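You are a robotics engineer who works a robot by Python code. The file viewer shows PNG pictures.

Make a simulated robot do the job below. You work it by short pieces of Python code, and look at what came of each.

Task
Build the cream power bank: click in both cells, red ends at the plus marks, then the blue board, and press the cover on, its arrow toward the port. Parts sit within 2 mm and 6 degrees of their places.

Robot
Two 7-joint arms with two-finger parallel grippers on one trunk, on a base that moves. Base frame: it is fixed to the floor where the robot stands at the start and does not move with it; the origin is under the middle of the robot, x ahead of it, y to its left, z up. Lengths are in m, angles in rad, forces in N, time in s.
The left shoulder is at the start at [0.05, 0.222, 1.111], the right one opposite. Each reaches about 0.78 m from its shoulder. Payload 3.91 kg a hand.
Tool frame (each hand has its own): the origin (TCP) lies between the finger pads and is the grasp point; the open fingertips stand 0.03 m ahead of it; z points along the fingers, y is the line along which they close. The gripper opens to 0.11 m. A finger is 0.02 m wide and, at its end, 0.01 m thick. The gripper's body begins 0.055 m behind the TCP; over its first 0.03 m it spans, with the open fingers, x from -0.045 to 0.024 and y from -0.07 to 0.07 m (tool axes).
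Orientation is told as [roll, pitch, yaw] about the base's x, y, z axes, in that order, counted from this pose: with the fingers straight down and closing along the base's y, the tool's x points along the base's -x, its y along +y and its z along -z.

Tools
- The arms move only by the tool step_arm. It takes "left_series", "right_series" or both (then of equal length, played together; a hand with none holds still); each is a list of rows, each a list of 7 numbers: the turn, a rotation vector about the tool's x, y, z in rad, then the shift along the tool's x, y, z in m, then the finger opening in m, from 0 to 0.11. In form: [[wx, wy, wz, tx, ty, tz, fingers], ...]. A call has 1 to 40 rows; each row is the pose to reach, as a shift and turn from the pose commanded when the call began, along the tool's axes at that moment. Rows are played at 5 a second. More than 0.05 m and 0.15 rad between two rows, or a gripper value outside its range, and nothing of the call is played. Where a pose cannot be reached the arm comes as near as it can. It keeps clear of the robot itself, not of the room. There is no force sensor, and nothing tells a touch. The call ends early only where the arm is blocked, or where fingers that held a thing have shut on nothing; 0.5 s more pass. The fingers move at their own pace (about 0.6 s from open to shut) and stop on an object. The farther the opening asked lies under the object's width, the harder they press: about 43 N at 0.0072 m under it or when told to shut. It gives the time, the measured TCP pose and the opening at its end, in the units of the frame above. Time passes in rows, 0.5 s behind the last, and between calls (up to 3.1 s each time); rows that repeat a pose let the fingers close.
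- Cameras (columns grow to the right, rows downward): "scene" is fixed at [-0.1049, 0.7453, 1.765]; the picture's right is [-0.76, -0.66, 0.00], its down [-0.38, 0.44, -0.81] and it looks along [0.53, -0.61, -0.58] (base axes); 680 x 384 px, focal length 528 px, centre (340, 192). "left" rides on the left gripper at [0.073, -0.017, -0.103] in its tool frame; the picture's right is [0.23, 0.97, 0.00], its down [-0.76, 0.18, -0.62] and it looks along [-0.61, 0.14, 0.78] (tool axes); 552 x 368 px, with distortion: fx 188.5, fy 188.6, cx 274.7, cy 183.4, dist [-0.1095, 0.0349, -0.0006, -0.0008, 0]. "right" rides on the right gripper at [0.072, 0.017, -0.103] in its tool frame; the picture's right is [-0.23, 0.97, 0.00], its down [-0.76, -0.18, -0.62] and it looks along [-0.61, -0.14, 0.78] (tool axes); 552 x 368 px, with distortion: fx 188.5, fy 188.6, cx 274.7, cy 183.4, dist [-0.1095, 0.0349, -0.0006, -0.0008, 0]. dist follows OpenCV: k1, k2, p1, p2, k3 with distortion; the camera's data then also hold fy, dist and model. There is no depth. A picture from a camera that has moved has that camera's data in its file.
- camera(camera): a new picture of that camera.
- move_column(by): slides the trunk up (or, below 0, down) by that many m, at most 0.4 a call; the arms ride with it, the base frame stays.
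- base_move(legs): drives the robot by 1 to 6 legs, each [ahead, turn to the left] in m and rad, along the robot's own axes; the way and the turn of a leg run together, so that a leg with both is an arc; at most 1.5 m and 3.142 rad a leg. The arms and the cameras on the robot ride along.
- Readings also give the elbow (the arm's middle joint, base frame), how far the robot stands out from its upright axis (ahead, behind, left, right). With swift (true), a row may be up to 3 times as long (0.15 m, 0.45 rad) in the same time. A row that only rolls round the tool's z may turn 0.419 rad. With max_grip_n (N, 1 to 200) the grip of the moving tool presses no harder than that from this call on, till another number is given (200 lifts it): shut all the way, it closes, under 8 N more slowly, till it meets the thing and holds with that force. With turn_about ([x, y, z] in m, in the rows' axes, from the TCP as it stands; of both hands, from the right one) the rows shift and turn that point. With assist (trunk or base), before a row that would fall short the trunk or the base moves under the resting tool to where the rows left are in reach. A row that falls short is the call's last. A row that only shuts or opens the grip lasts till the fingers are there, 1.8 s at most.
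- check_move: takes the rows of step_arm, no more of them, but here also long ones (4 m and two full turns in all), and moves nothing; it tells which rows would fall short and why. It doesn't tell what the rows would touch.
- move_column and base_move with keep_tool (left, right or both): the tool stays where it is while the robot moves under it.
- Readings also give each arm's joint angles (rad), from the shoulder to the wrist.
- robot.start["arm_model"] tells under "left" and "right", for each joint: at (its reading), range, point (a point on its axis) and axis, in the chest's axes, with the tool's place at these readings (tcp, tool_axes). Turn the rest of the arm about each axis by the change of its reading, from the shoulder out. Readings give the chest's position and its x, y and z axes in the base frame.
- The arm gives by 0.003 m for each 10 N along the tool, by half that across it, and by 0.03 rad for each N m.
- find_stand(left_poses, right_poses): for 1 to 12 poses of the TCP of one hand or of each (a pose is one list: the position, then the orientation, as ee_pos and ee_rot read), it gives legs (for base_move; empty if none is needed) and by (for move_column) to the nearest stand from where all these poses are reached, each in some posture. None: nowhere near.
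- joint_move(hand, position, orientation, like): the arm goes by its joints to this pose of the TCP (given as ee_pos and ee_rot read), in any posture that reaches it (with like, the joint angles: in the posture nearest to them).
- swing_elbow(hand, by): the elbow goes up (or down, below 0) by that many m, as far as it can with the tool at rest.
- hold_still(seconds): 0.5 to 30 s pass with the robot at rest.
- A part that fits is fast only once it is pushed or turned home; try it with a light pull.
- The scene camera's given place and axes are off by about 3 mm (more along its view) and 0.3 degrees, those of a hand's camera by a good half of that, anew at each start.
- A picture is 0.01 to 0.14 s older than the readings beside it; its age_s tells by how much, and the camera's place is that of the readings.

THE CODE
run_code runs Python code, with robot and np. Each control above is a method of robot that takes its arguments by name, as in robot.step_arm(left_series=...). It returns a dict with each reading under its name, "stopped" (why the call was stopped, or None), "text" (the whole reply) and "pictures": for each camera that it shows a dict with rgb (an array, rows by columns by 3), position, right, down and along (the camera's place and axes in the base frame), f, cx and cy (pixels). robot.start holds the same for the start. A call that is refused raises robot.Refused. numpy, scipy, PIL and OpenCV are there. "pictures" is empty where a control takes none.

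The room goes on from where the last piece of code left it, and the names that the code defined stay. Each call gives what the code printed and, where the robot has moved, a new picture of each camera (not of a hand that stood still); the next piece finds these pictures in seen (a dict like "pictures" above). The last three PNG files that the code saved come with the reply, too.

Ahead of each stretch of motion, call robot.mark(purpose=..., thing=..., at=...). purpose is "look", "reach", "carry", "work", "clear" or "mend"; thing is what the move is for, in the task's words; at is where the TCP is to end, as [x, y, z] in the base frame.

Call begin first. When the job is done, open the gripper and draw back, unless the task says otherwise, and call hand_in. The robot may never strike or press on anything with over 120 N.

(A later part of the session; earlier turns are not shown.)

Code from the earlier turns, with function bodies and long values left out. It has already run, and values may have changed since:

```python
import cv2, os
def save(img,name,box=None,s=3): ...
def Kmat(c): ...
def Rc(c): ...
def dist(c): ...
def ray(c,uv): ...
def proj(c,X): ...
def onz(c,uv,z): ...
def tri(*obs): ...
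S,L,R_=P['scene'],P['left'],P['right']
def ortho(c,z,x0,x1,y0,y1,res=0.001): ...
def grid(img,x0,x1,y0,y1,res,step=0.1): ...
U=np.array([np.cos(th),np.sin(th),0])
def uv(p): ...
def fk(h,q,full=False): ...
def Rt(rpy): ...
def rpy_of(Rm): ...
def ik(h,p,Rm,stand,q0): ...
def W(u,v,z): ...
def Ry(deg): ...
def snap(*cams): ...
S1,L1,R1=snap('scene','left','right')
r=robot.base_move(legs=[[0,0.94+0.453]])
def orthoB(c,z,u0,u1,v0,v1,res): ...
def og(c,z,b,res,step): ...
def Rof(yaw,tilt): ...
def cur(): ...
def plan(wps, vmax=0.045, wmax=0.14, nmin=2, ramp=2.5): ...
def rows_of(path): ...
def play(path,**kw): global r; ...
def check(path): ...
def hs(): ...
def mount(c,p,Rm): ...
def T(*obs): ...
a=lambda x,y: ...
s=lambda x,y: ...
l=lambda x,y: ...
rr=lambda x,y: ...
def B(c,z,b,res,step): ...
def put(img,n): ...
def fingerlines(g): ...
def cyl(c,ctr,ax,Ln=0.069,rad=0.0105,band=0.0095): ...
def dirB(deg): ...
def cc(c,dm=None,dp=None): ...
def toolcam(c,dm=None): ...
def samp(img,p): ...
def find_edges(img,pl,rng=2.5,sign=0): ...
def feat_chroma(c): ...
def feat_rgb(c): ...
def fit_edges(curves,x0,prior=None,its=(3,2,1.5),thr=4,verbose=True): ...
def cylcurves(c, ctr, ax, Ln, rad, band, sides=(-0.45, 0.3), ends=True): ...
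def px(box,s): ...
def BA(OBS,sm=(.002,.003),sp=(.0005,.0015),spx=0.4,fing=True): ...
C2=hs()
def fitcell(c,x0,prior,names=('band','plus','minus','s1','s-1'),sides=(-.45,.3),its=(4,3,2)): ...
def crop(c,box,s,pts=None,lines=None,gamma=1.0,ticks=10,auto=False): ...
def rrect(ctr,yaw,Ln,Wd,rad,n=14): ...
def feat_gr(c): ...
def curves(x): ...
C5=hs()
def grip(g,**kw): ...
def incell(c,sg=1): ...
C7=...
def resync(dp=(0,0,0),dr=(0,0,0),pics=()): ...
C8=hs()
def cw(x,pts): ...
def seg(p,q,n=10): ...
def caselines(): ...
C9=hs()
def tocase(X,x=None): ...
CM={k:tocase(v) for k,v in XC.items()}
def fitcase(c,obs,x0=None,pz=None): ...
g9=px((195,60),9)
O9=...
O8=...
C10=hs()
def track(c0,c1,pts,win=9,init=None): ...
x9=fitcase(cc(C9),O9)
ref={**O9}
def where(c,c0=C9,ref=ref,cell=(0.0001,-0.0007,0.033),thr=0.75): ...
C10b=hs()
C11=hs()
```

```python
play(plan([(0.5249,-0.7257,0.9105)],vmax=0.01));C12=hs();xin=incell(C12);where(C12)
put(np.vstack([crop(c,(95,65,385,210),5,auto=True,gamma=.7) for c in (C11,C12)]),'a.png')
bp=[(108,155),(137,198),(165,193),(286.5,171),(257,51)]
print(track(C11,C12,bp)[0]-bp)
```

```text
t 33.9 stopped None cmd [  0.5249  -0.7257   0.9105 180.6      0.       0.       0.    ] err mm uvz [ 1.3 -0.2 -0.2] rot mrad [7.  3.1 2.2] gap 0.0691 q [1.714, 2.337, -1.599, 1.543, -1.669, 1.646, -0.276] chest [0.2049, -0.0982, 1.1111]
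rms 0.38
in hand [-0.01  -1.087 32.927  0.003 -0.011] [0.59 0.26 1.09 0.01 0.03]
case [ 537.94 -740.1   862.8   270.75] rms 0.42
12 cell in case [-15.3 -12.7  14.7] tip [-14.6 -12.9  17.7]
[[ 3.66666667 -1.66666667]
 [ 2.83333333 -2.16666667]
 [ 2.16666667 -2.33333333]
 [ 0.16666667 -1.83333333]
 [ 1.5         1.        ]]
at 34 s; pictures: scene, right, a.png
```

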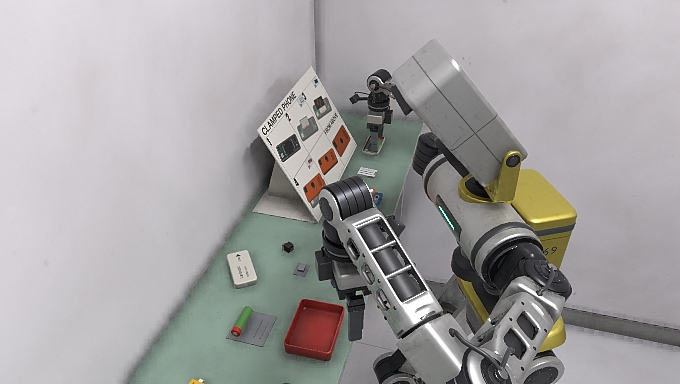

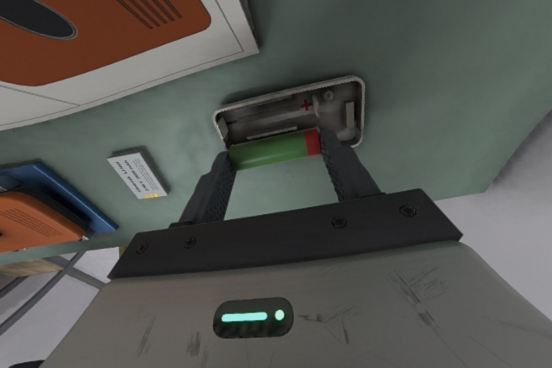

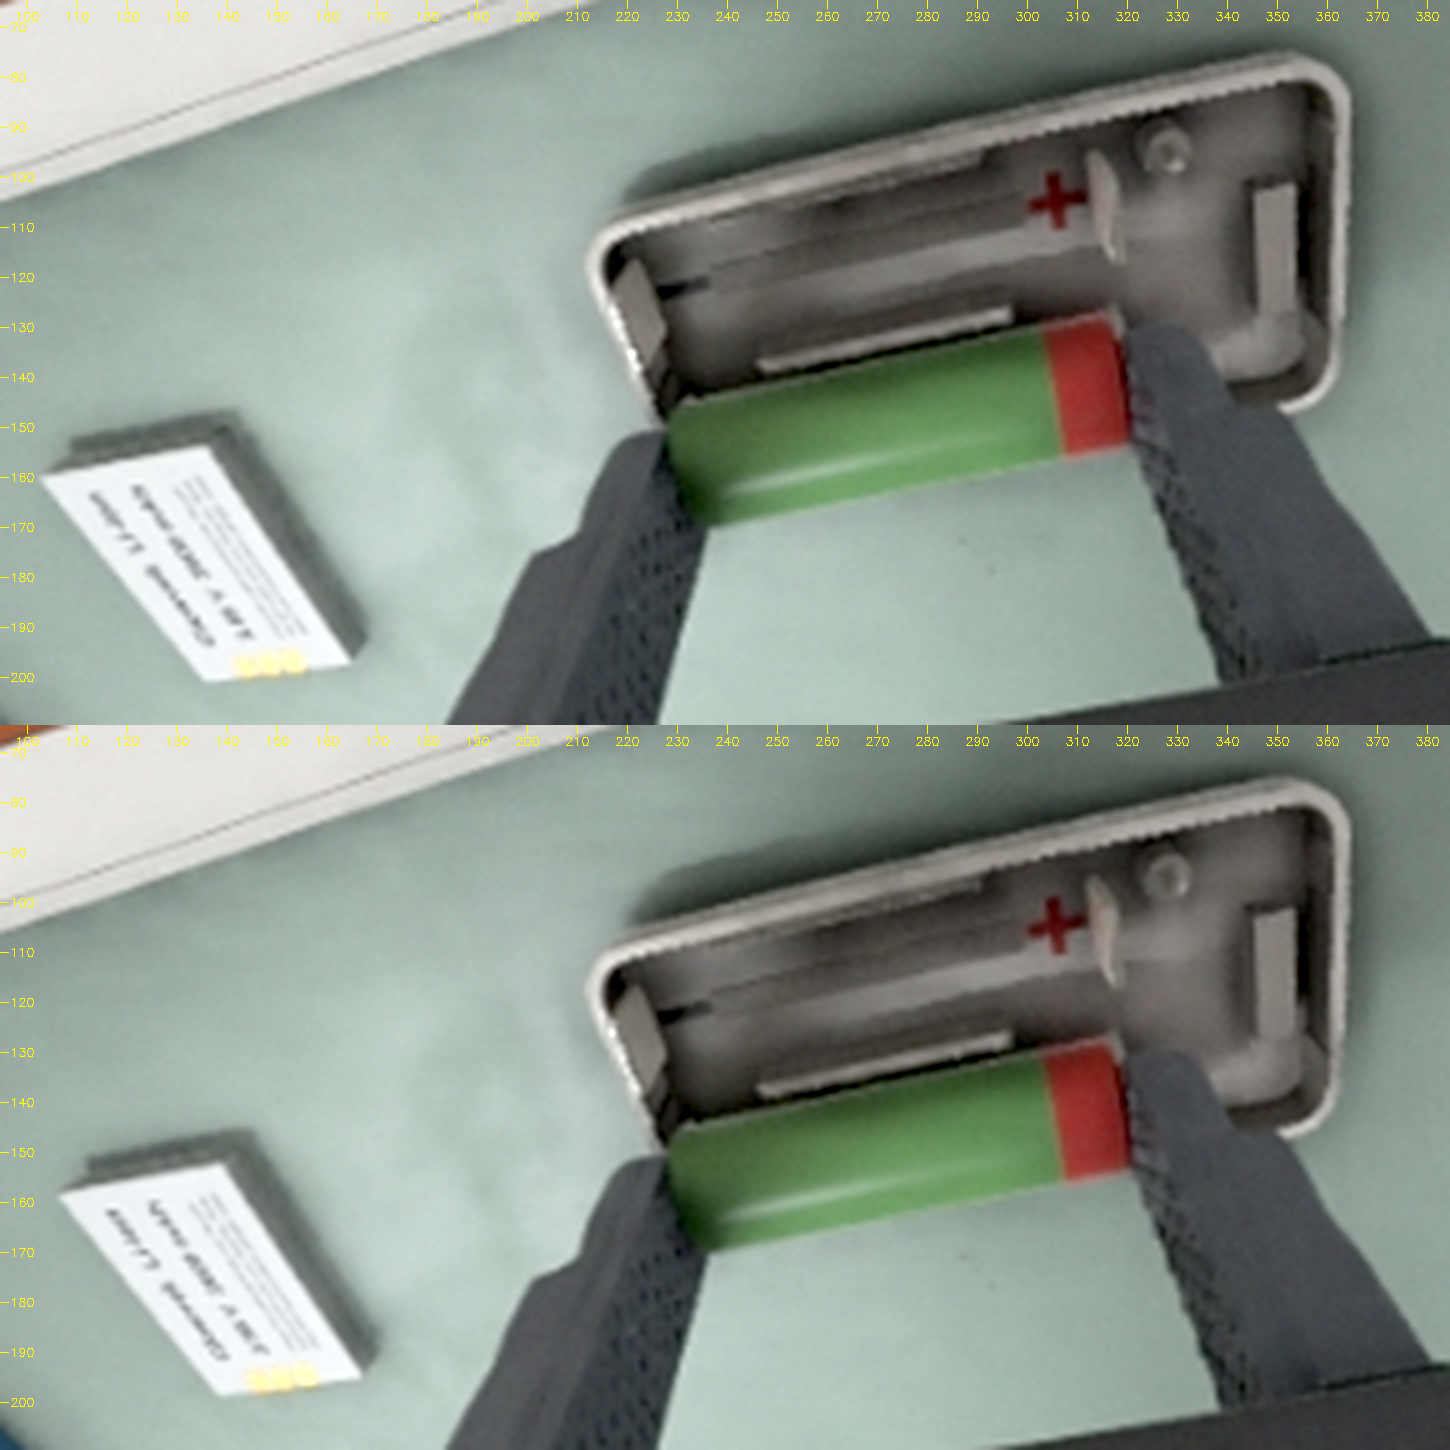

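```python
play(plan([(0.5249,-0.7257,0.9062)],vmax=0.006))
p1=np.array([[0.5249,-0.7257,0.9065,180.6,0.078,0,0],[0.5249,-0.7257,0.9068,180.6,0.078,0,0]]);
play(p1[:1]*0+np.r_[cur()[:4],0.078,0,0])
if r['right_finger_gap']>0.074:
    play(plan([(0.5249,-0.7255,0.921,180.6,0.078),(0.5250,-0.7252,0.924,180.6,0.03)],vmax=0.012));C13=hs()
    put(crop(C13,(195,55,375,185),9,auto=True,gamma=.7),'a.png')
    xc=where(C13,C8,O8)
    x=fitcell(cc(C13),[525,-725,874,270.6,0],lambda x:np.array([x[4]/0.001,(x[0]-cw(xc,[-15,-12.7,0])[0]@U*1e3)/0.02]),names=('band','s1','s-1'))
```

```text
t 34.8 stopped None cmd [  0.5249  -0.7257   0.9062 180.6      0.       0.       0.    ] err mm uvz [ 2.3 -2.2  2.1] rot mrad [3.  0.  1.2] gap 0.0691 q [1.716, 2.337, -1.611, 1.539, -1.672, 1.634, -0.278] chest [0.2046, -0.0981, 1.1113]
t 35.4 stopped None cmd [  0.5249  -0.7257   0.9062 180.6      0.078    0.       0.    ] err mm uvz [ 1.7 -1.2  0.8] rot mrad [1.  0.  1.2] gap 0.0781 q [1.716, 2.337, -1.613, 1.541, -1.672, 1.63, -0.276] chest [0.2049, -0.0982, 1.1112]
t 37.4 stopped None cmd [  0.525   -0.7252   0.924  180.6      0.03     0.       0.    ] err mm uvz [1.3 0.1 1. ] rot mrad [1.  0.  1.2] gap 0.032 q [1.712, 2.337, -1.56, 1.552, -1.67, 1.682, -0.272] chest [0.2045, -0.0986, 1.1112]
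case [ 539.08 -740.59  860.53  270.7 ] rms 0.19
6 cell in case [-16.3 -13.8  30.5] tip [-15.6 -13.9  33.5]
rms 0.28
[ 526.2  -724.55  875.12  271.24   -0.  ] [0.02 0.33 0.5  0.84 0.  ]
at 37 s; pictures: scene, right, a.png
```

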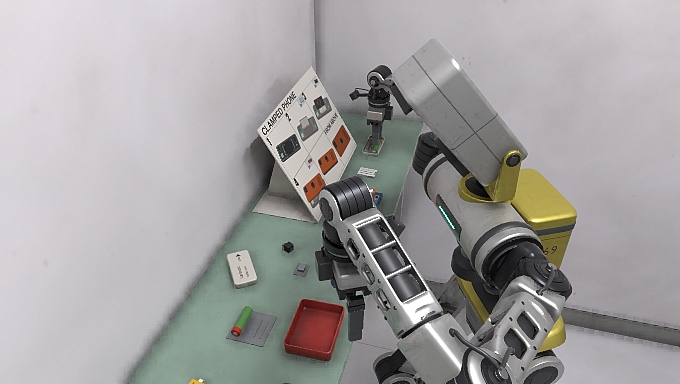

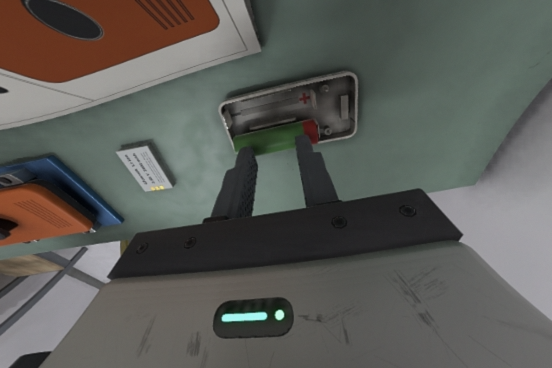

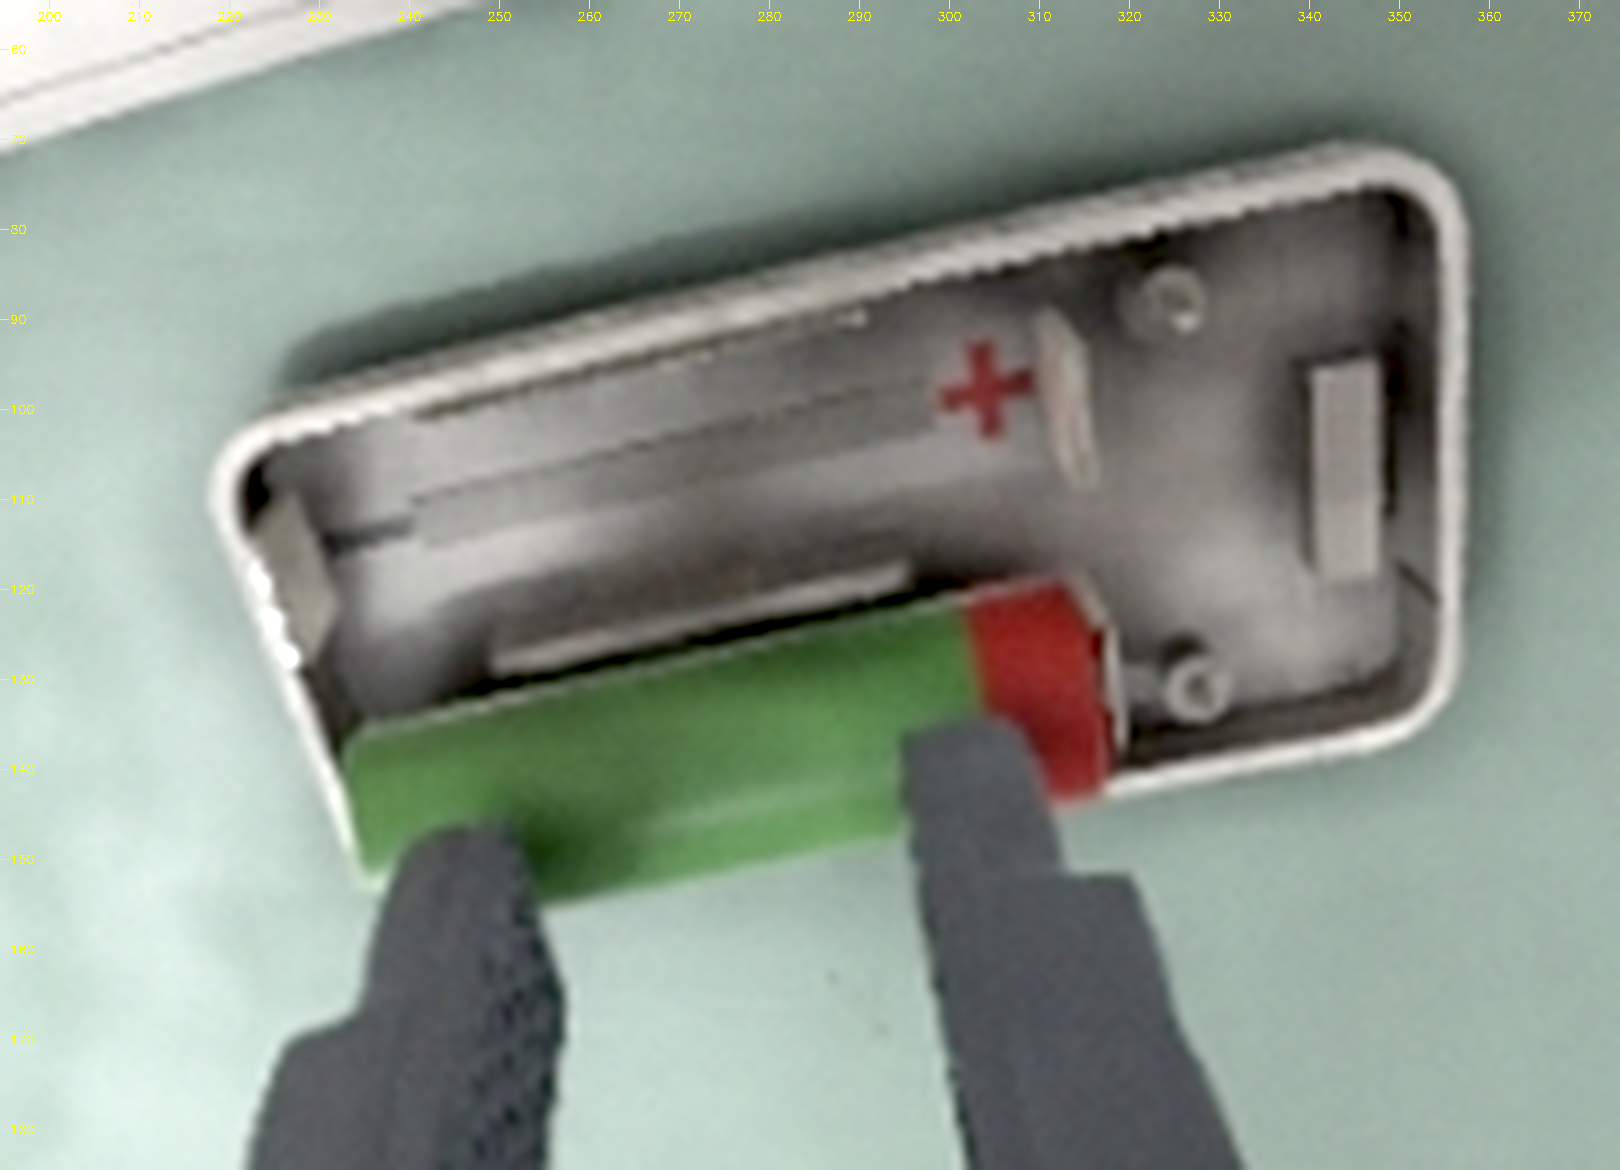

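```python
play(plan([(0.5260,-0.7255,0.918),(0.5260,-0.7255,0.9035)],vmax=0.008));C14=hs();xc=where(C14,C8,O8)
def cellh(c,xc,b=-12.7,**kw):
    x=fitcell(cc(c),[cw(xc,[-15,b,0])[0]@U*1e3,xc[1]+15.5,xc[2]+13,xc[3],0],lambda x:np.array([x[4]/0.001,(x[0]-cw(xc,[-15,b,0])[0]@U*1e3)/0.02]),names=('band','s1','s-1'),**kw);print('height',x[2]-xc[2])
cellh(C14,xc)
put(np.vstack([crop(c,(195,60,375,175),7,auto=True,gamma=.7) for c in (C13,C14)]),'a.png')
```

```text
t 38.6 stopped None cmd [  0.526   -0.7255   0.9035 180.6      0.03     0.       0.    ] err mm uvz [ 1.2 -0.8  9.2] rot mrad [ -1.9 -10.    2.2] gap 0.029 q [1.721, 2.335, -1.602, 1.541, -1.676, 1.637, -0.276] chest [0.2036, -0.0985, 1.1106]
case [ 537.75 -739.99  850.76  270.64] rms 0.2
6 cell in case [-15.3 -11.5  19.7] tip [-14.6 -11.6  22.7]
rms 0.43
[ 524.89 -727.38  861.4   270.91    0.  ] [0.02 0.38 0.57 1.12 0.  ]
height 10.638939069351409
at 39 s; pictures: scene, right, a.png
```

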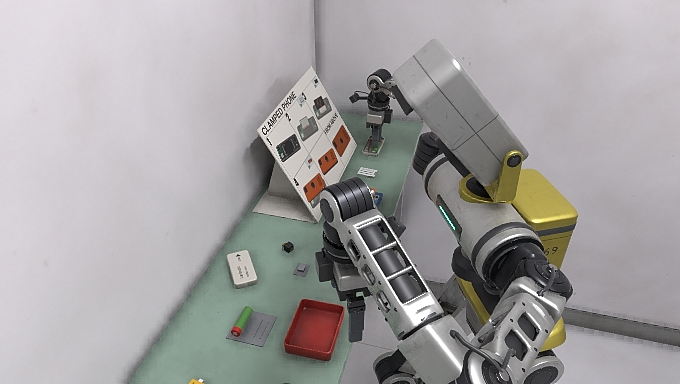

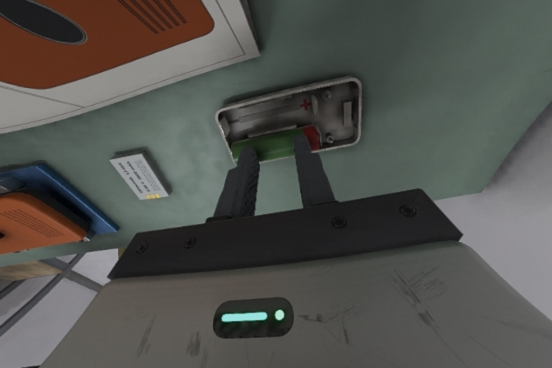

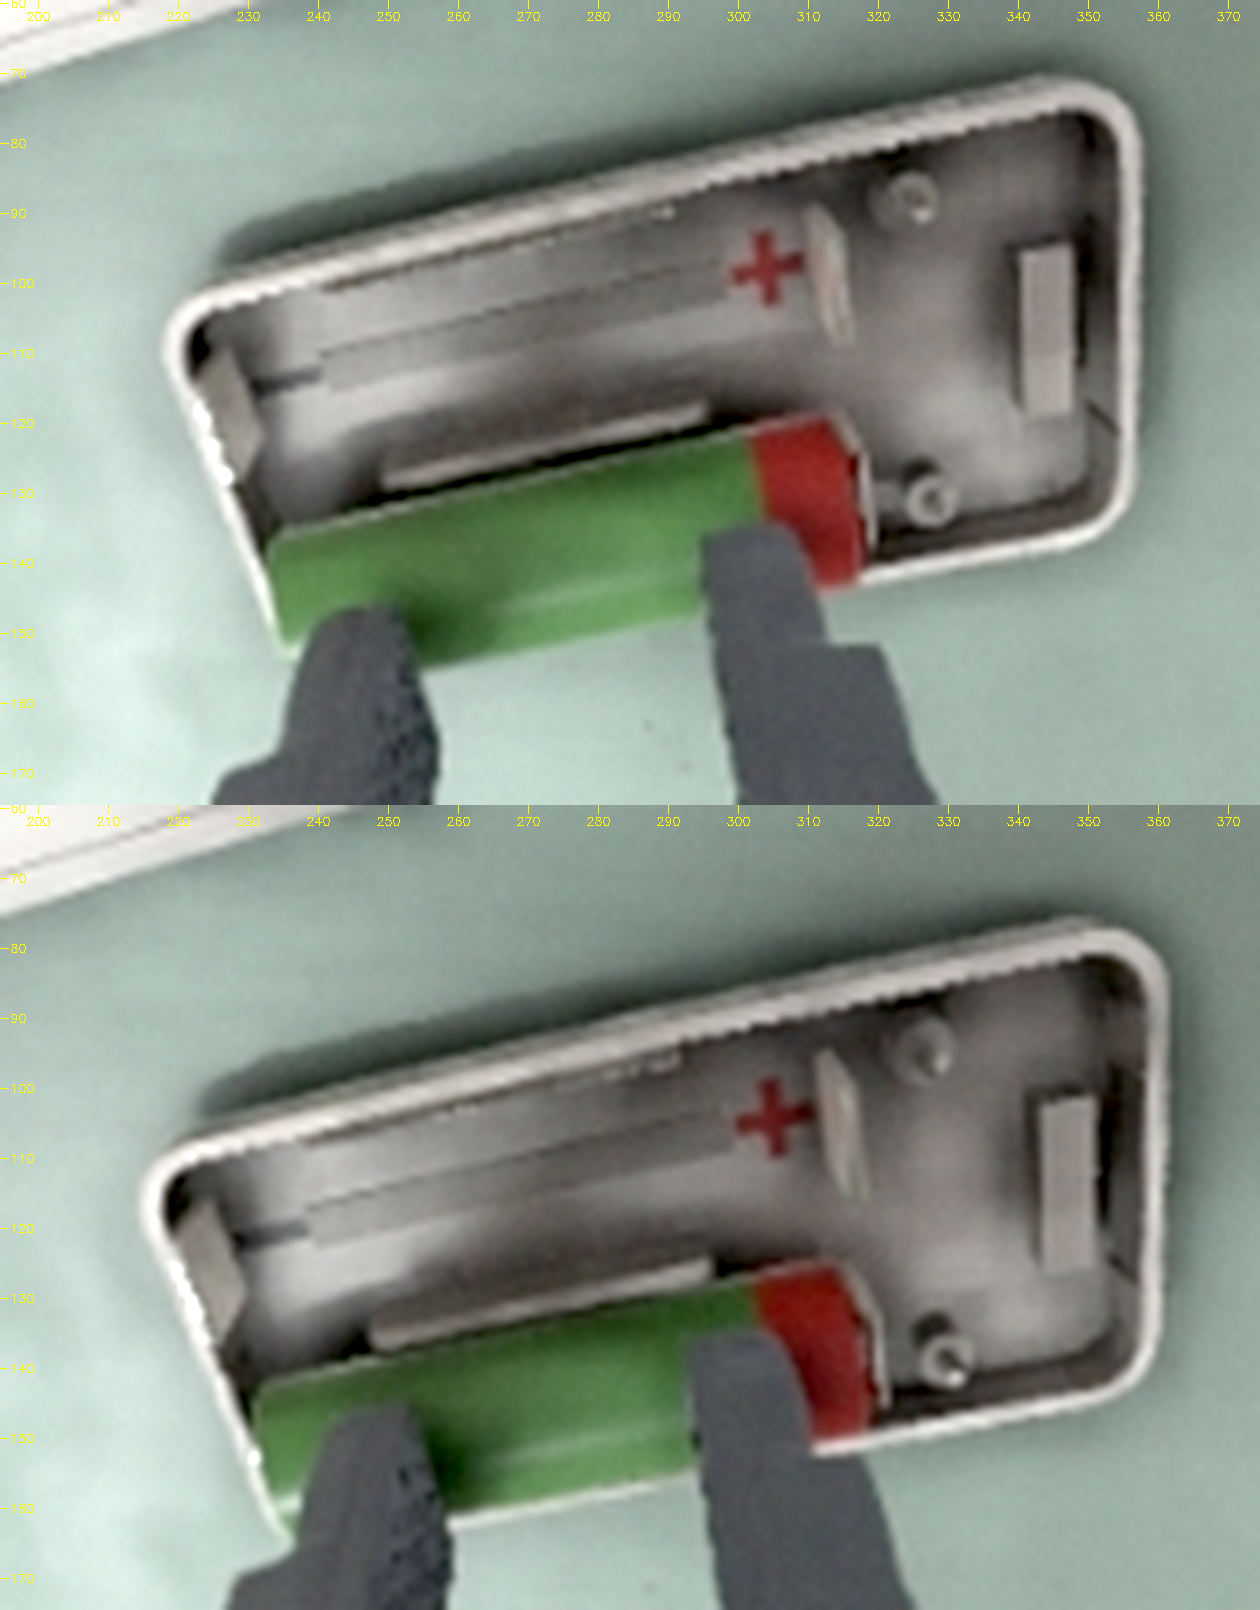

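```python
robot.mark(purpose='clear',thing='cell',at=list(W(0.522,-0.722,0.935)))
play(plan([(0.526,-0.7255,0.92,180.6,0.03),(0.522,-0.722,0.935,180.6,0.084)],vmax=0.025));C15=hs()
def wherep(c,c0,ref,x0,thr=0.7):
    init=proj(cc(c),cw(x0,[CM[k] for k in ref]));p,s_=track(c0,c,list(ref.values()),init=init);o={k:q for k,q,t in zip(ref,p,s_) if t>thr};print(list(o));return fitcase(cc(c),o,x0)
xc=wherep(C15,C8,O8,np.array([539,-740.5,860,270.7]));cellh(C15,xc);CASE=xc.copy()
put(crop(C15,(195,40,375,165),9,auto=True,gamma=.7,lines=cyl(cc(C15),cw(xc,[-15,-12.7,10.5])[0],dirB(xc[3]),0.07)),'a.png')
# camera housing against the start picture
cub=[L['position']+Rc(L).T@np.array([a_,b_,c_]) for a_ in(-.0125,.0125) for b_ in(-.0125,.0125) for c_ in(0,-.025)]
put(crop(S,(340,160,420,240),10,pts=proj(S,cub)),'b.png')
print('card knob',T((cc(C8),(60,17)),(R1,(462,178.5))),T((cc(C8),(261.5,50.5)),(cc(C2),(392.7,98.7))))
```

```text
t 39.9 stopped None cmd [  0.522  -0.722   0.935 180.6     0.084   0.      0.   ] err mm uvz [0.8 0.7 1.9] rot mrad [4.  0.  1.2] gap 0.084 q [1.695, 2.347, -1.518, 1.574, -1.655, 1.712, -0.262] chest [0.2029, -0.0988, 1.109]
['plusF', 'minusF_end', 'ledge4', 'ledge3', 'ribE', 'mFbaseFar', 'mFbaseNear']
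case [ 538.82 -740.51  859.09  270.54] rms 1.1
rms 0.3
[ 525.98 -724.84  870.73  270.46    0.  ] [0.02 0.26 0.51 0.71 0.  ]
height 11.636002650102569
card knob (array([ 0.6697, -0.5494,  0.8664]), [array([-259.7, -120.9]), array([-25.6,  -2.1])]) (array([ 0.5939, -0.7299,  0.864 ]), [array([-0.7, -0.3]), array([-0.4,  0.5])])
at 40 s; pictures: scene, right, a.png, b.png
```

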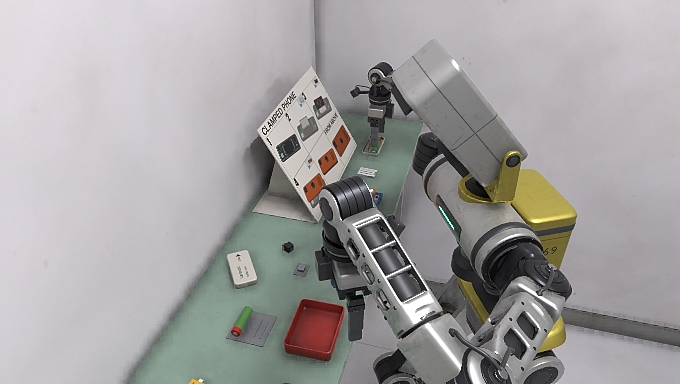

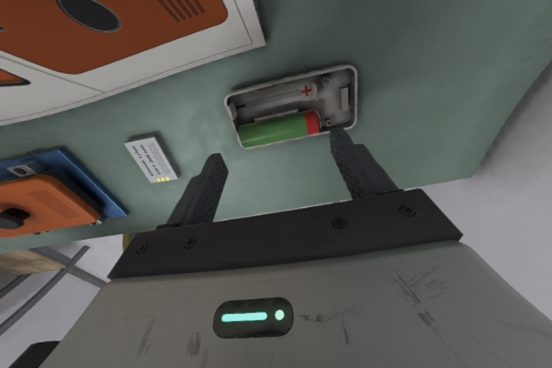

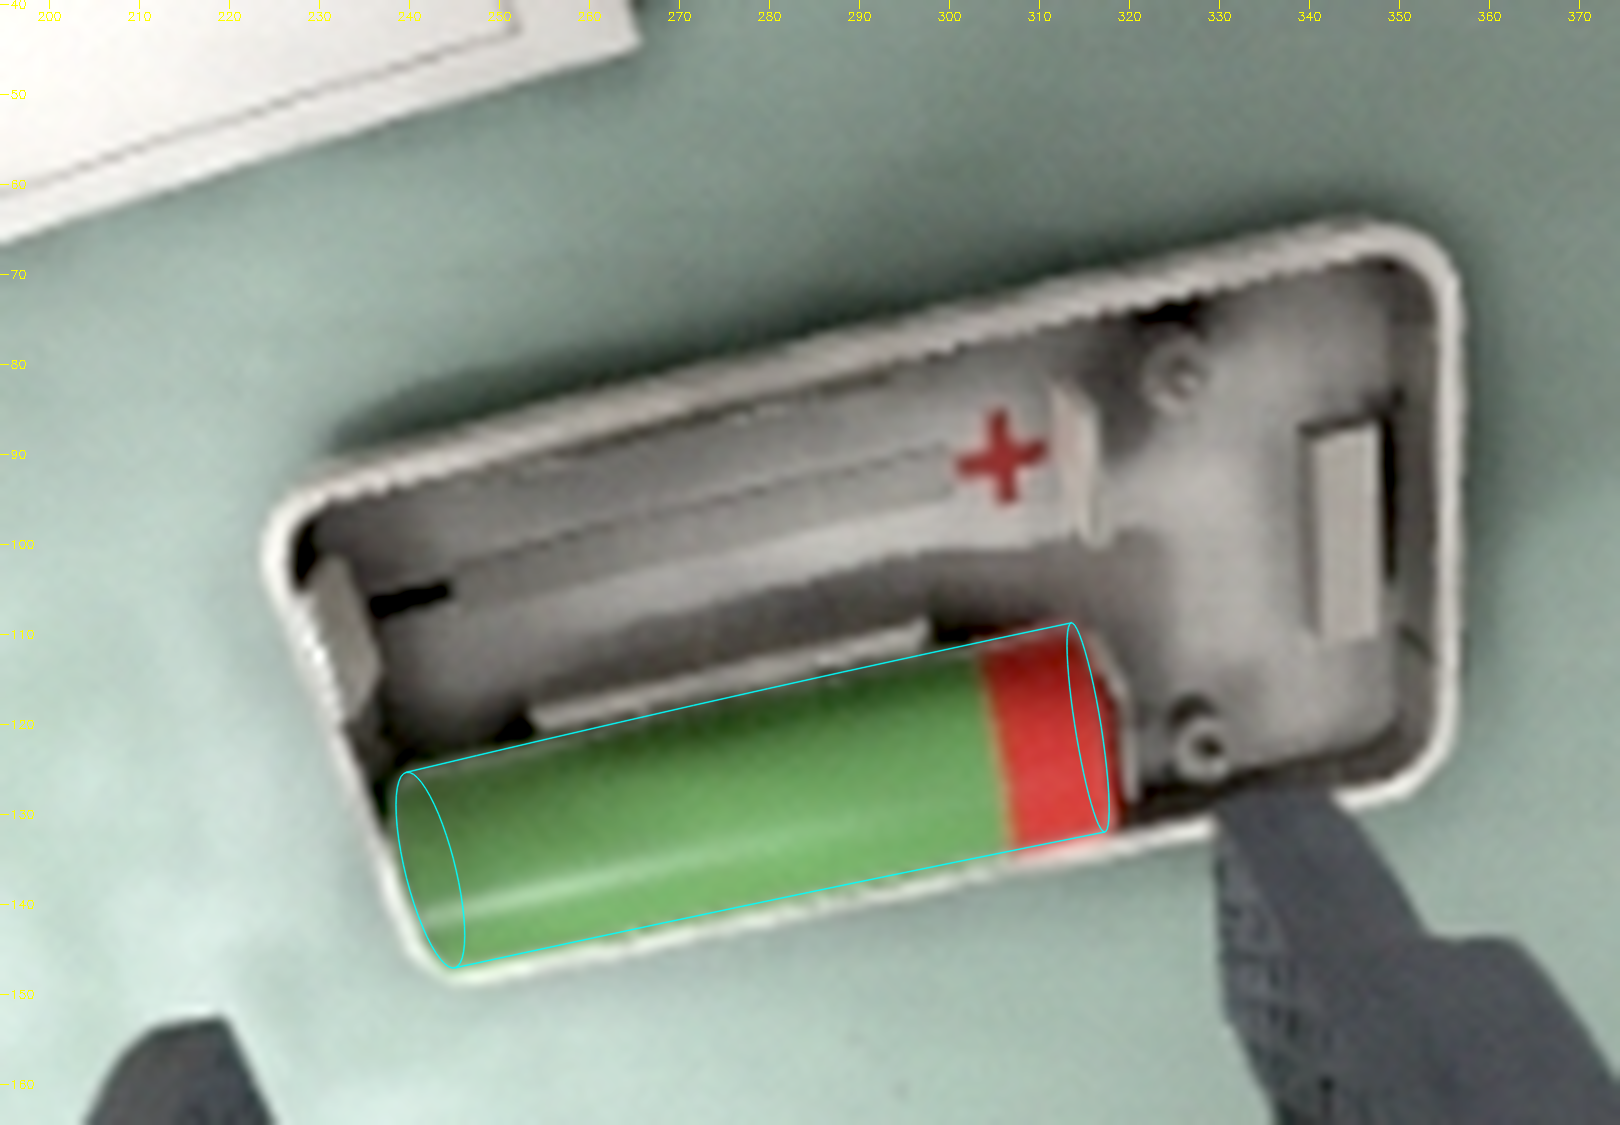

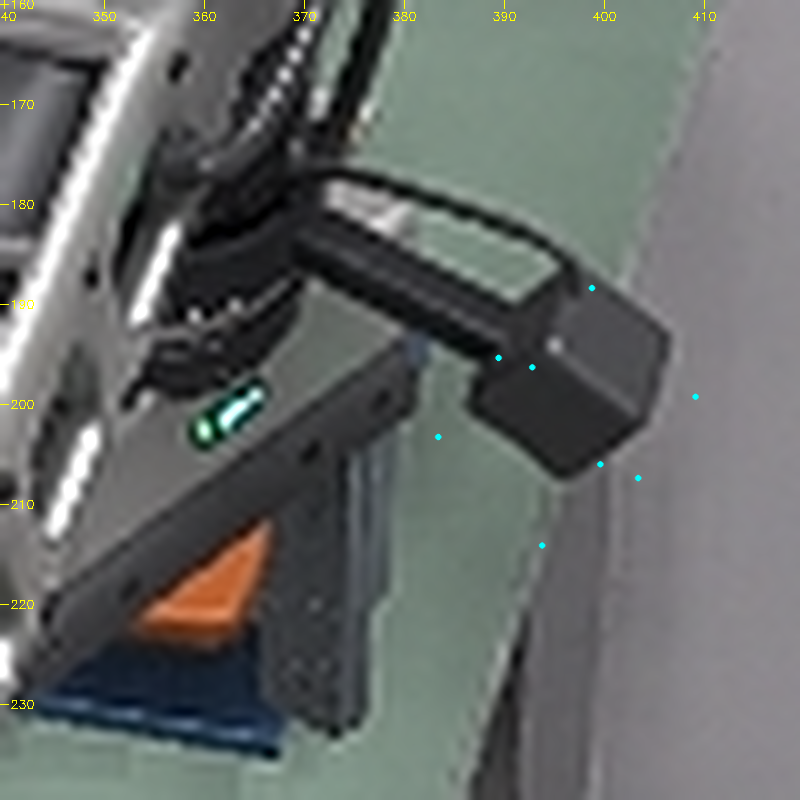

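```python
robot.mark(purpose='reach',thing='second cell',at=list(W(0.6315,0.0645,0.905)))
path=plan([(0.525,-0.6,0.972,205),(0.55,-0.3,0.98,275),(0.605,-0.03,0.958,342),(0.6312,0.0645,0.925,360.9)]);print(len(path));check(path)
play(path);D1=hs();print(mount(D1,D1['cp'],D1['cR']),r['right_elbow'])
x=fitcell(cc(D1),[631.5,64.5,872.5,90.9,0],lambda x:np.array([x[4]/0.001]))
put(crop(D1,(195,85,365,200),9,gamma=.7,lines=cyl(cc(D1),W(*x[:3]*1e-3),dirB(x[3]),0.07)),'a.png')
```

```text
25
right hand would fall short: row 25 (row 25: joint 3, 7 at its end (1 is at the shoulder); short by 0.002 m and 1.274 rad; another posture of the arm reaches the last pose; with assist the robot looks for a place from which the rows are in reach)
t 45.4 stopped None cmd [  0.6312   0.0645   0.925  360.9      0.084    0.       0.    ] err mm uvz [-1.   0.7  2.1] rot mrad [ 4.   3.1 -0.6] gap 0.084 q [1.522, 0.176, -1.463, 1.093, -1.658, 1.634, -1.716] chest [0.2047, -0.0989, 1.1109]
(array([ 0.0735,  0.0171, -0.1042]), [[-0.2266, 0.974, -0.0022], [-0.7633, -0.179, -0.6209], [-0.6052, -0.1389, 0.7839]]) [0.6127, 0.0362, 1.0992]
rms 0.54
[632.72  62.33 868.99  91.     0.  ] [0.51 0.28 1.04 0.78 0.  ]
at 45 s; pictures: scene, right, a.png
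```

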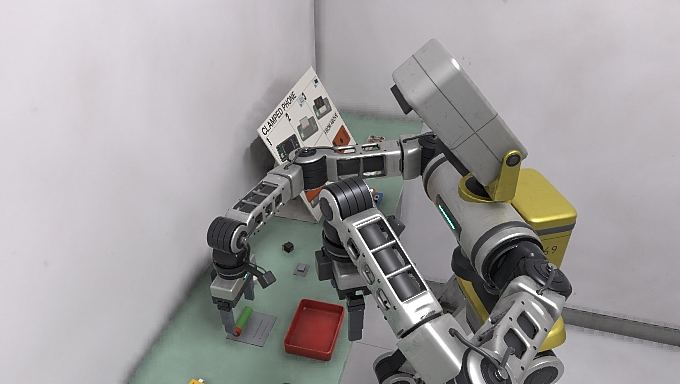

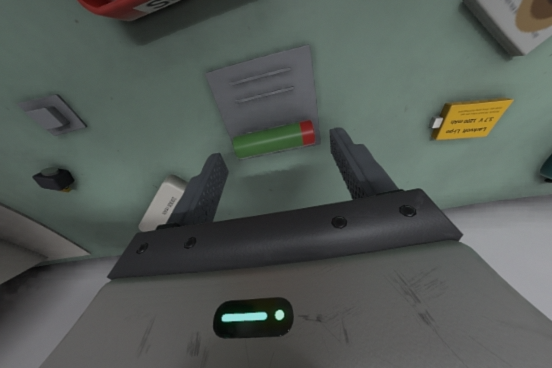

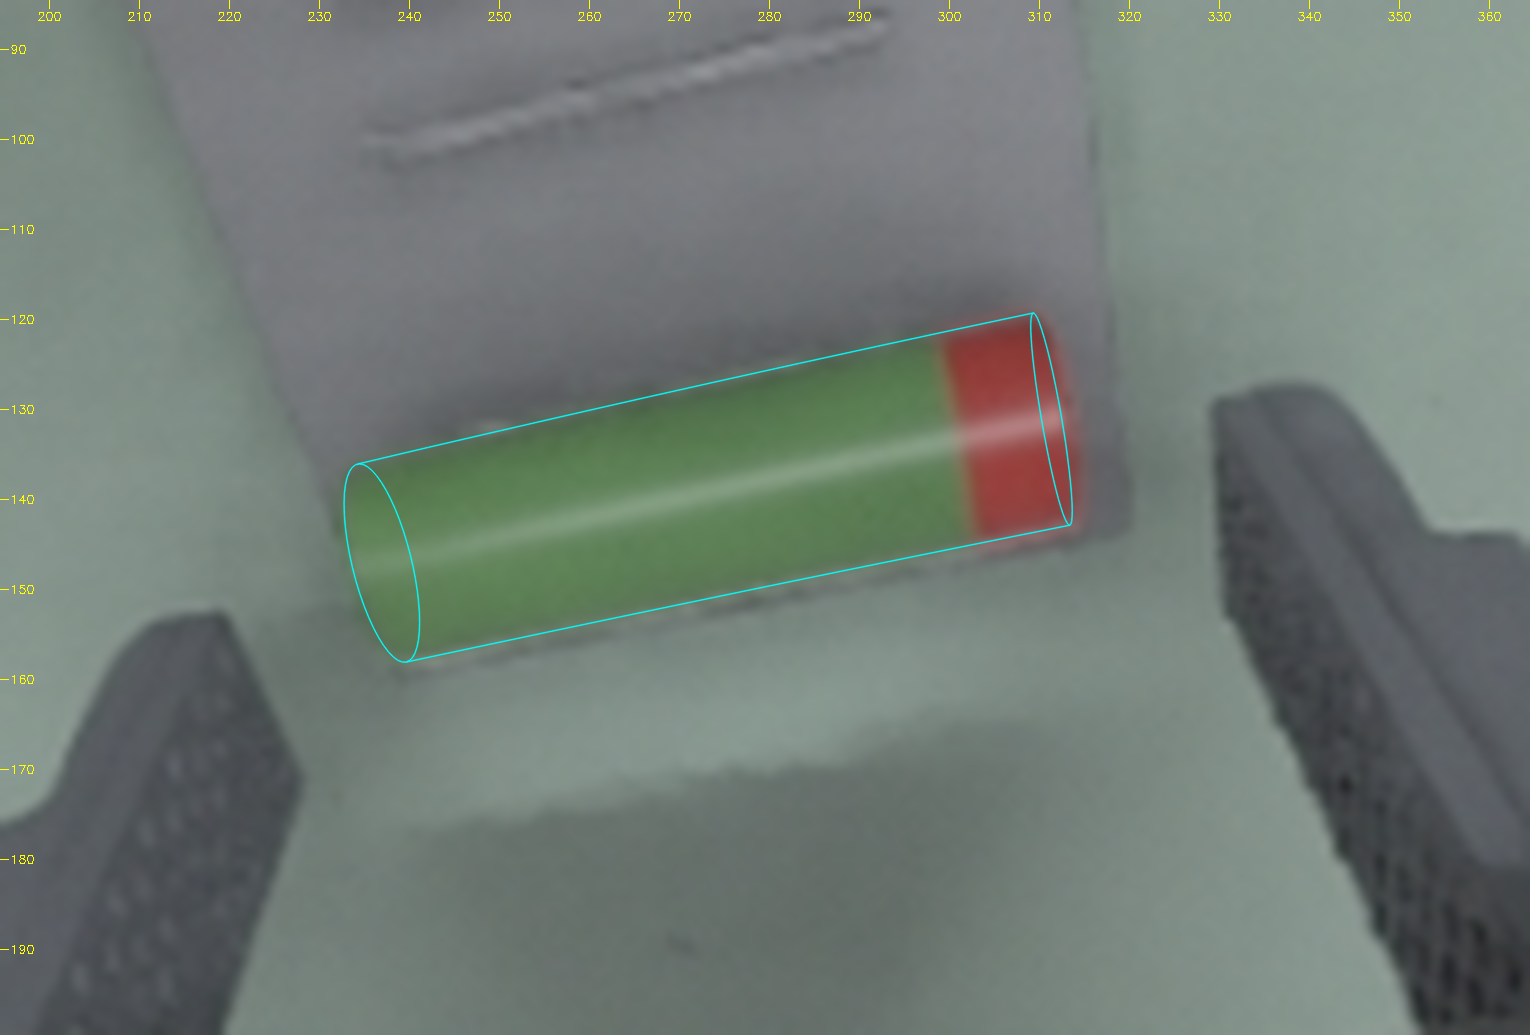

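```python
def go(wps,**kw):
    pk={k:kw.pop(k) for k in ('vmax','wmax','ramp','nmin') if k in kw};path=plan(wps,**pk);t=robot.check_move(right_series=rows_of(path))['text']
    if 'every row is in reach' not in t: raise RuntimeError(t)
    return play(path,**kw)
go([(0.6322,0.0634,0.9030,361.0,0.081)]);D2=hs();xin=incell(D2)
put(np.vstack([crop(c,(195,105,365,185),8,gamma=.7) for c in (C5,D2)]),'a.png')
```

```text
t 46.4 stopped None cmd [  0.6322   0.0634   0.903  361.       0.081    0.       0.    ] err mm uvz [-2.5  0.7  1.6] rot mrad [ 5.   1.1 -4.3] gap 0.081 q [1.485, 0.187, -1.48, 1.107, -1.677, 1.595, -1.712] chest [0.2047, -0.0989, 1.1109]
rms 0.59
in hand [-2.031 -0.15  33.526  0.002 -0.005] [0.54 0.27 1.03 0.01 0.03]
at 46 s; pictures: scene, right, a.png
```

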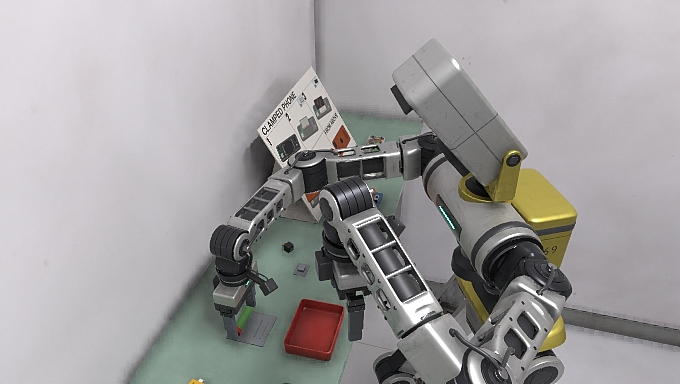

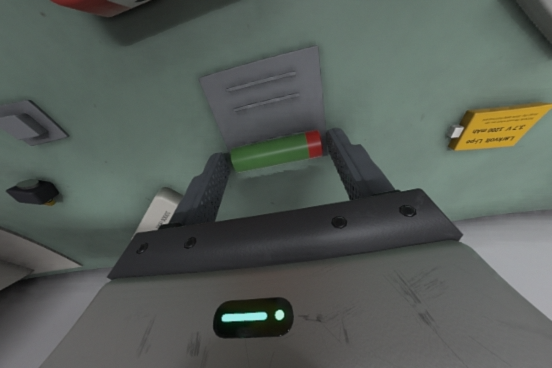

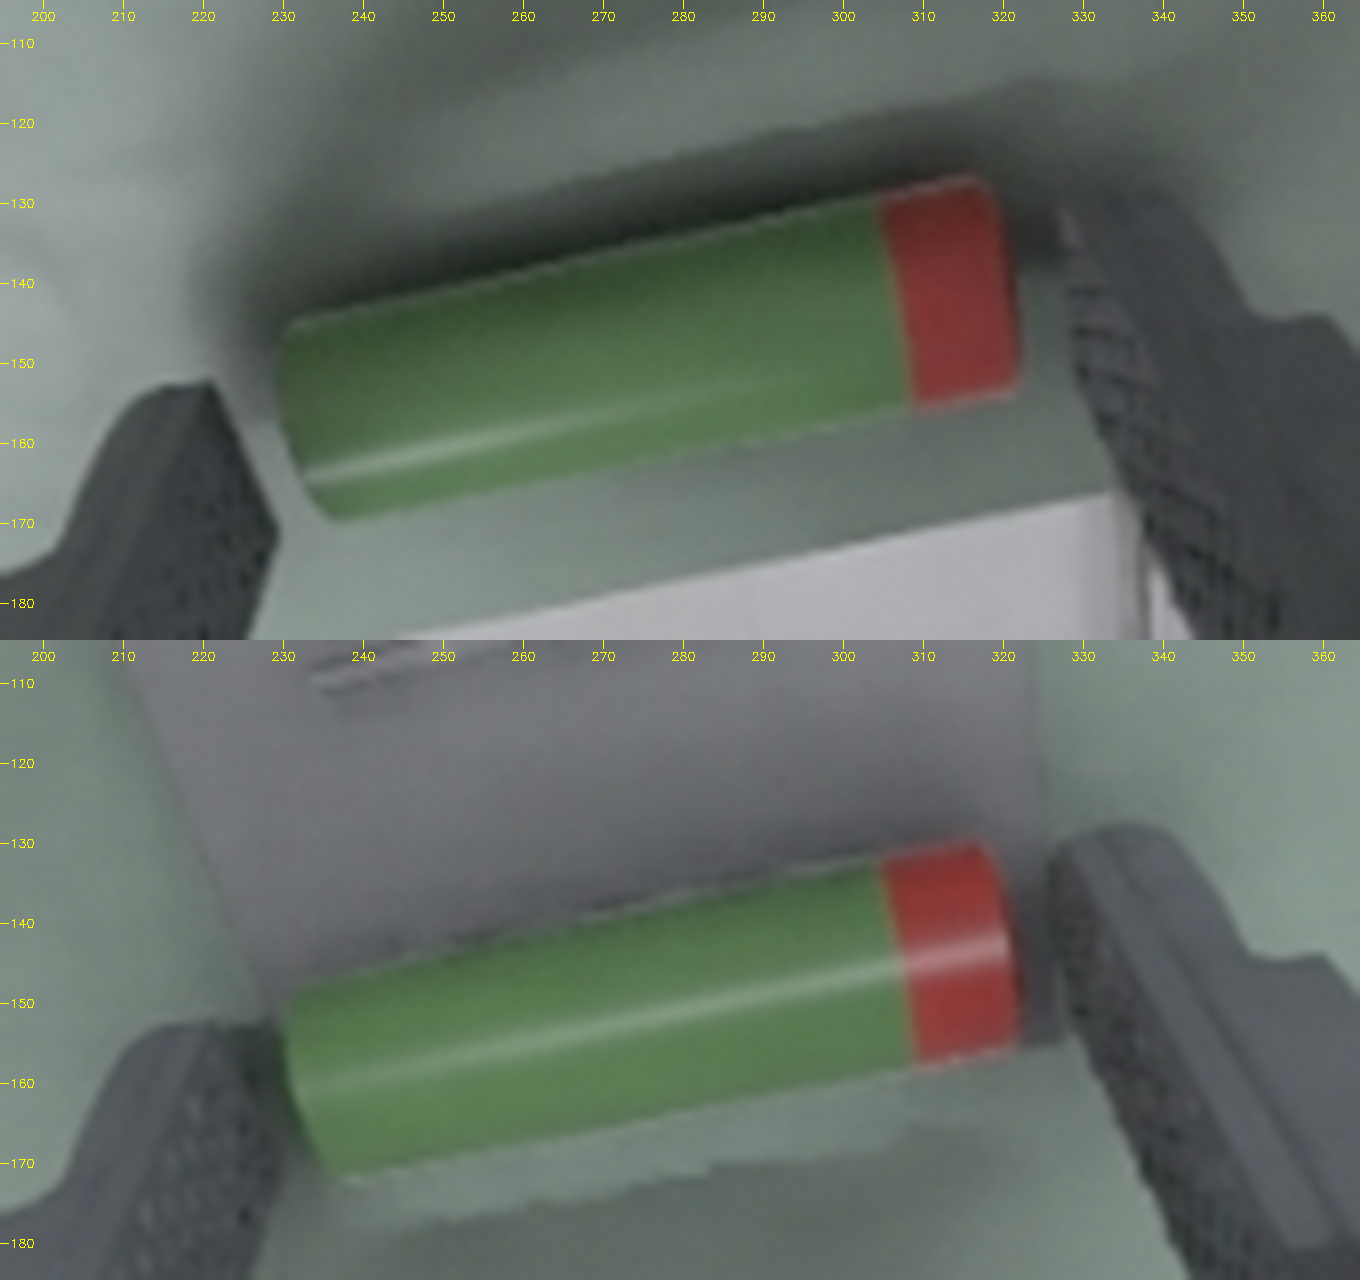

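```python
w=np.array([0.6342,0.064,0.9016,361.1,0.081,0,0]);w2=w.copy();w2[4]=0
play(np.array([w,w2]),max_grip_n=35);D3=hs();incell(D3)
if 0.066<r['right_finger_gap']<0.072:
    robot.mark(purpose='carry',thing='second cell',at=list(W(0.5515,-0.726,0.907)))
    go([(0.6342,0.064,0.915),(0.628,0.05,0.945,356)]);D4=hs();incell(D4)
    put(np.vstack([crop(c,(195,115,365,180),8,gamma=.7) for c in (C7,D3,D4)]),'a.png')
```

```text
t 47.2 stopped None cmd [  0.6342   0.064    0.9016 361.1      0.       0.       0.    ] err mm uvz [-1.  -1.   1.1] rot mrad [5.  2.1 3.9] gap 0.069 q [1.484, 0.183, -1.482, 1.094, -1.679, 1.592, -1.728] chest [0.2047, -0.0989, 1.1109]
rms 0.55
in hand [ 0.071 -1.194 31.055  0.001 -0.01 ] [0.52 0.25 0.98 0.01 0.03]
t 48.5 stopped None cmd [  0.628   0.05    0.945 356.      0.      0.      0.   ] err mm uvz [-1.  -1.2  2.1] rot mrad [ 1.1  1.9 -1.1] gap 0.069 q [1.552, 0.236, -1.445, 1.19, -1.634, 1.677, -1.59] chest [0.2048, -0.0989, 1.1109]
rms 0.66
in hand [ 0.317 -1.101 30.736  0.002 -0.008] [0.53 0.26 0.99 0.01 0.03]
at 48 s; pictures: scene, right, a.png
```

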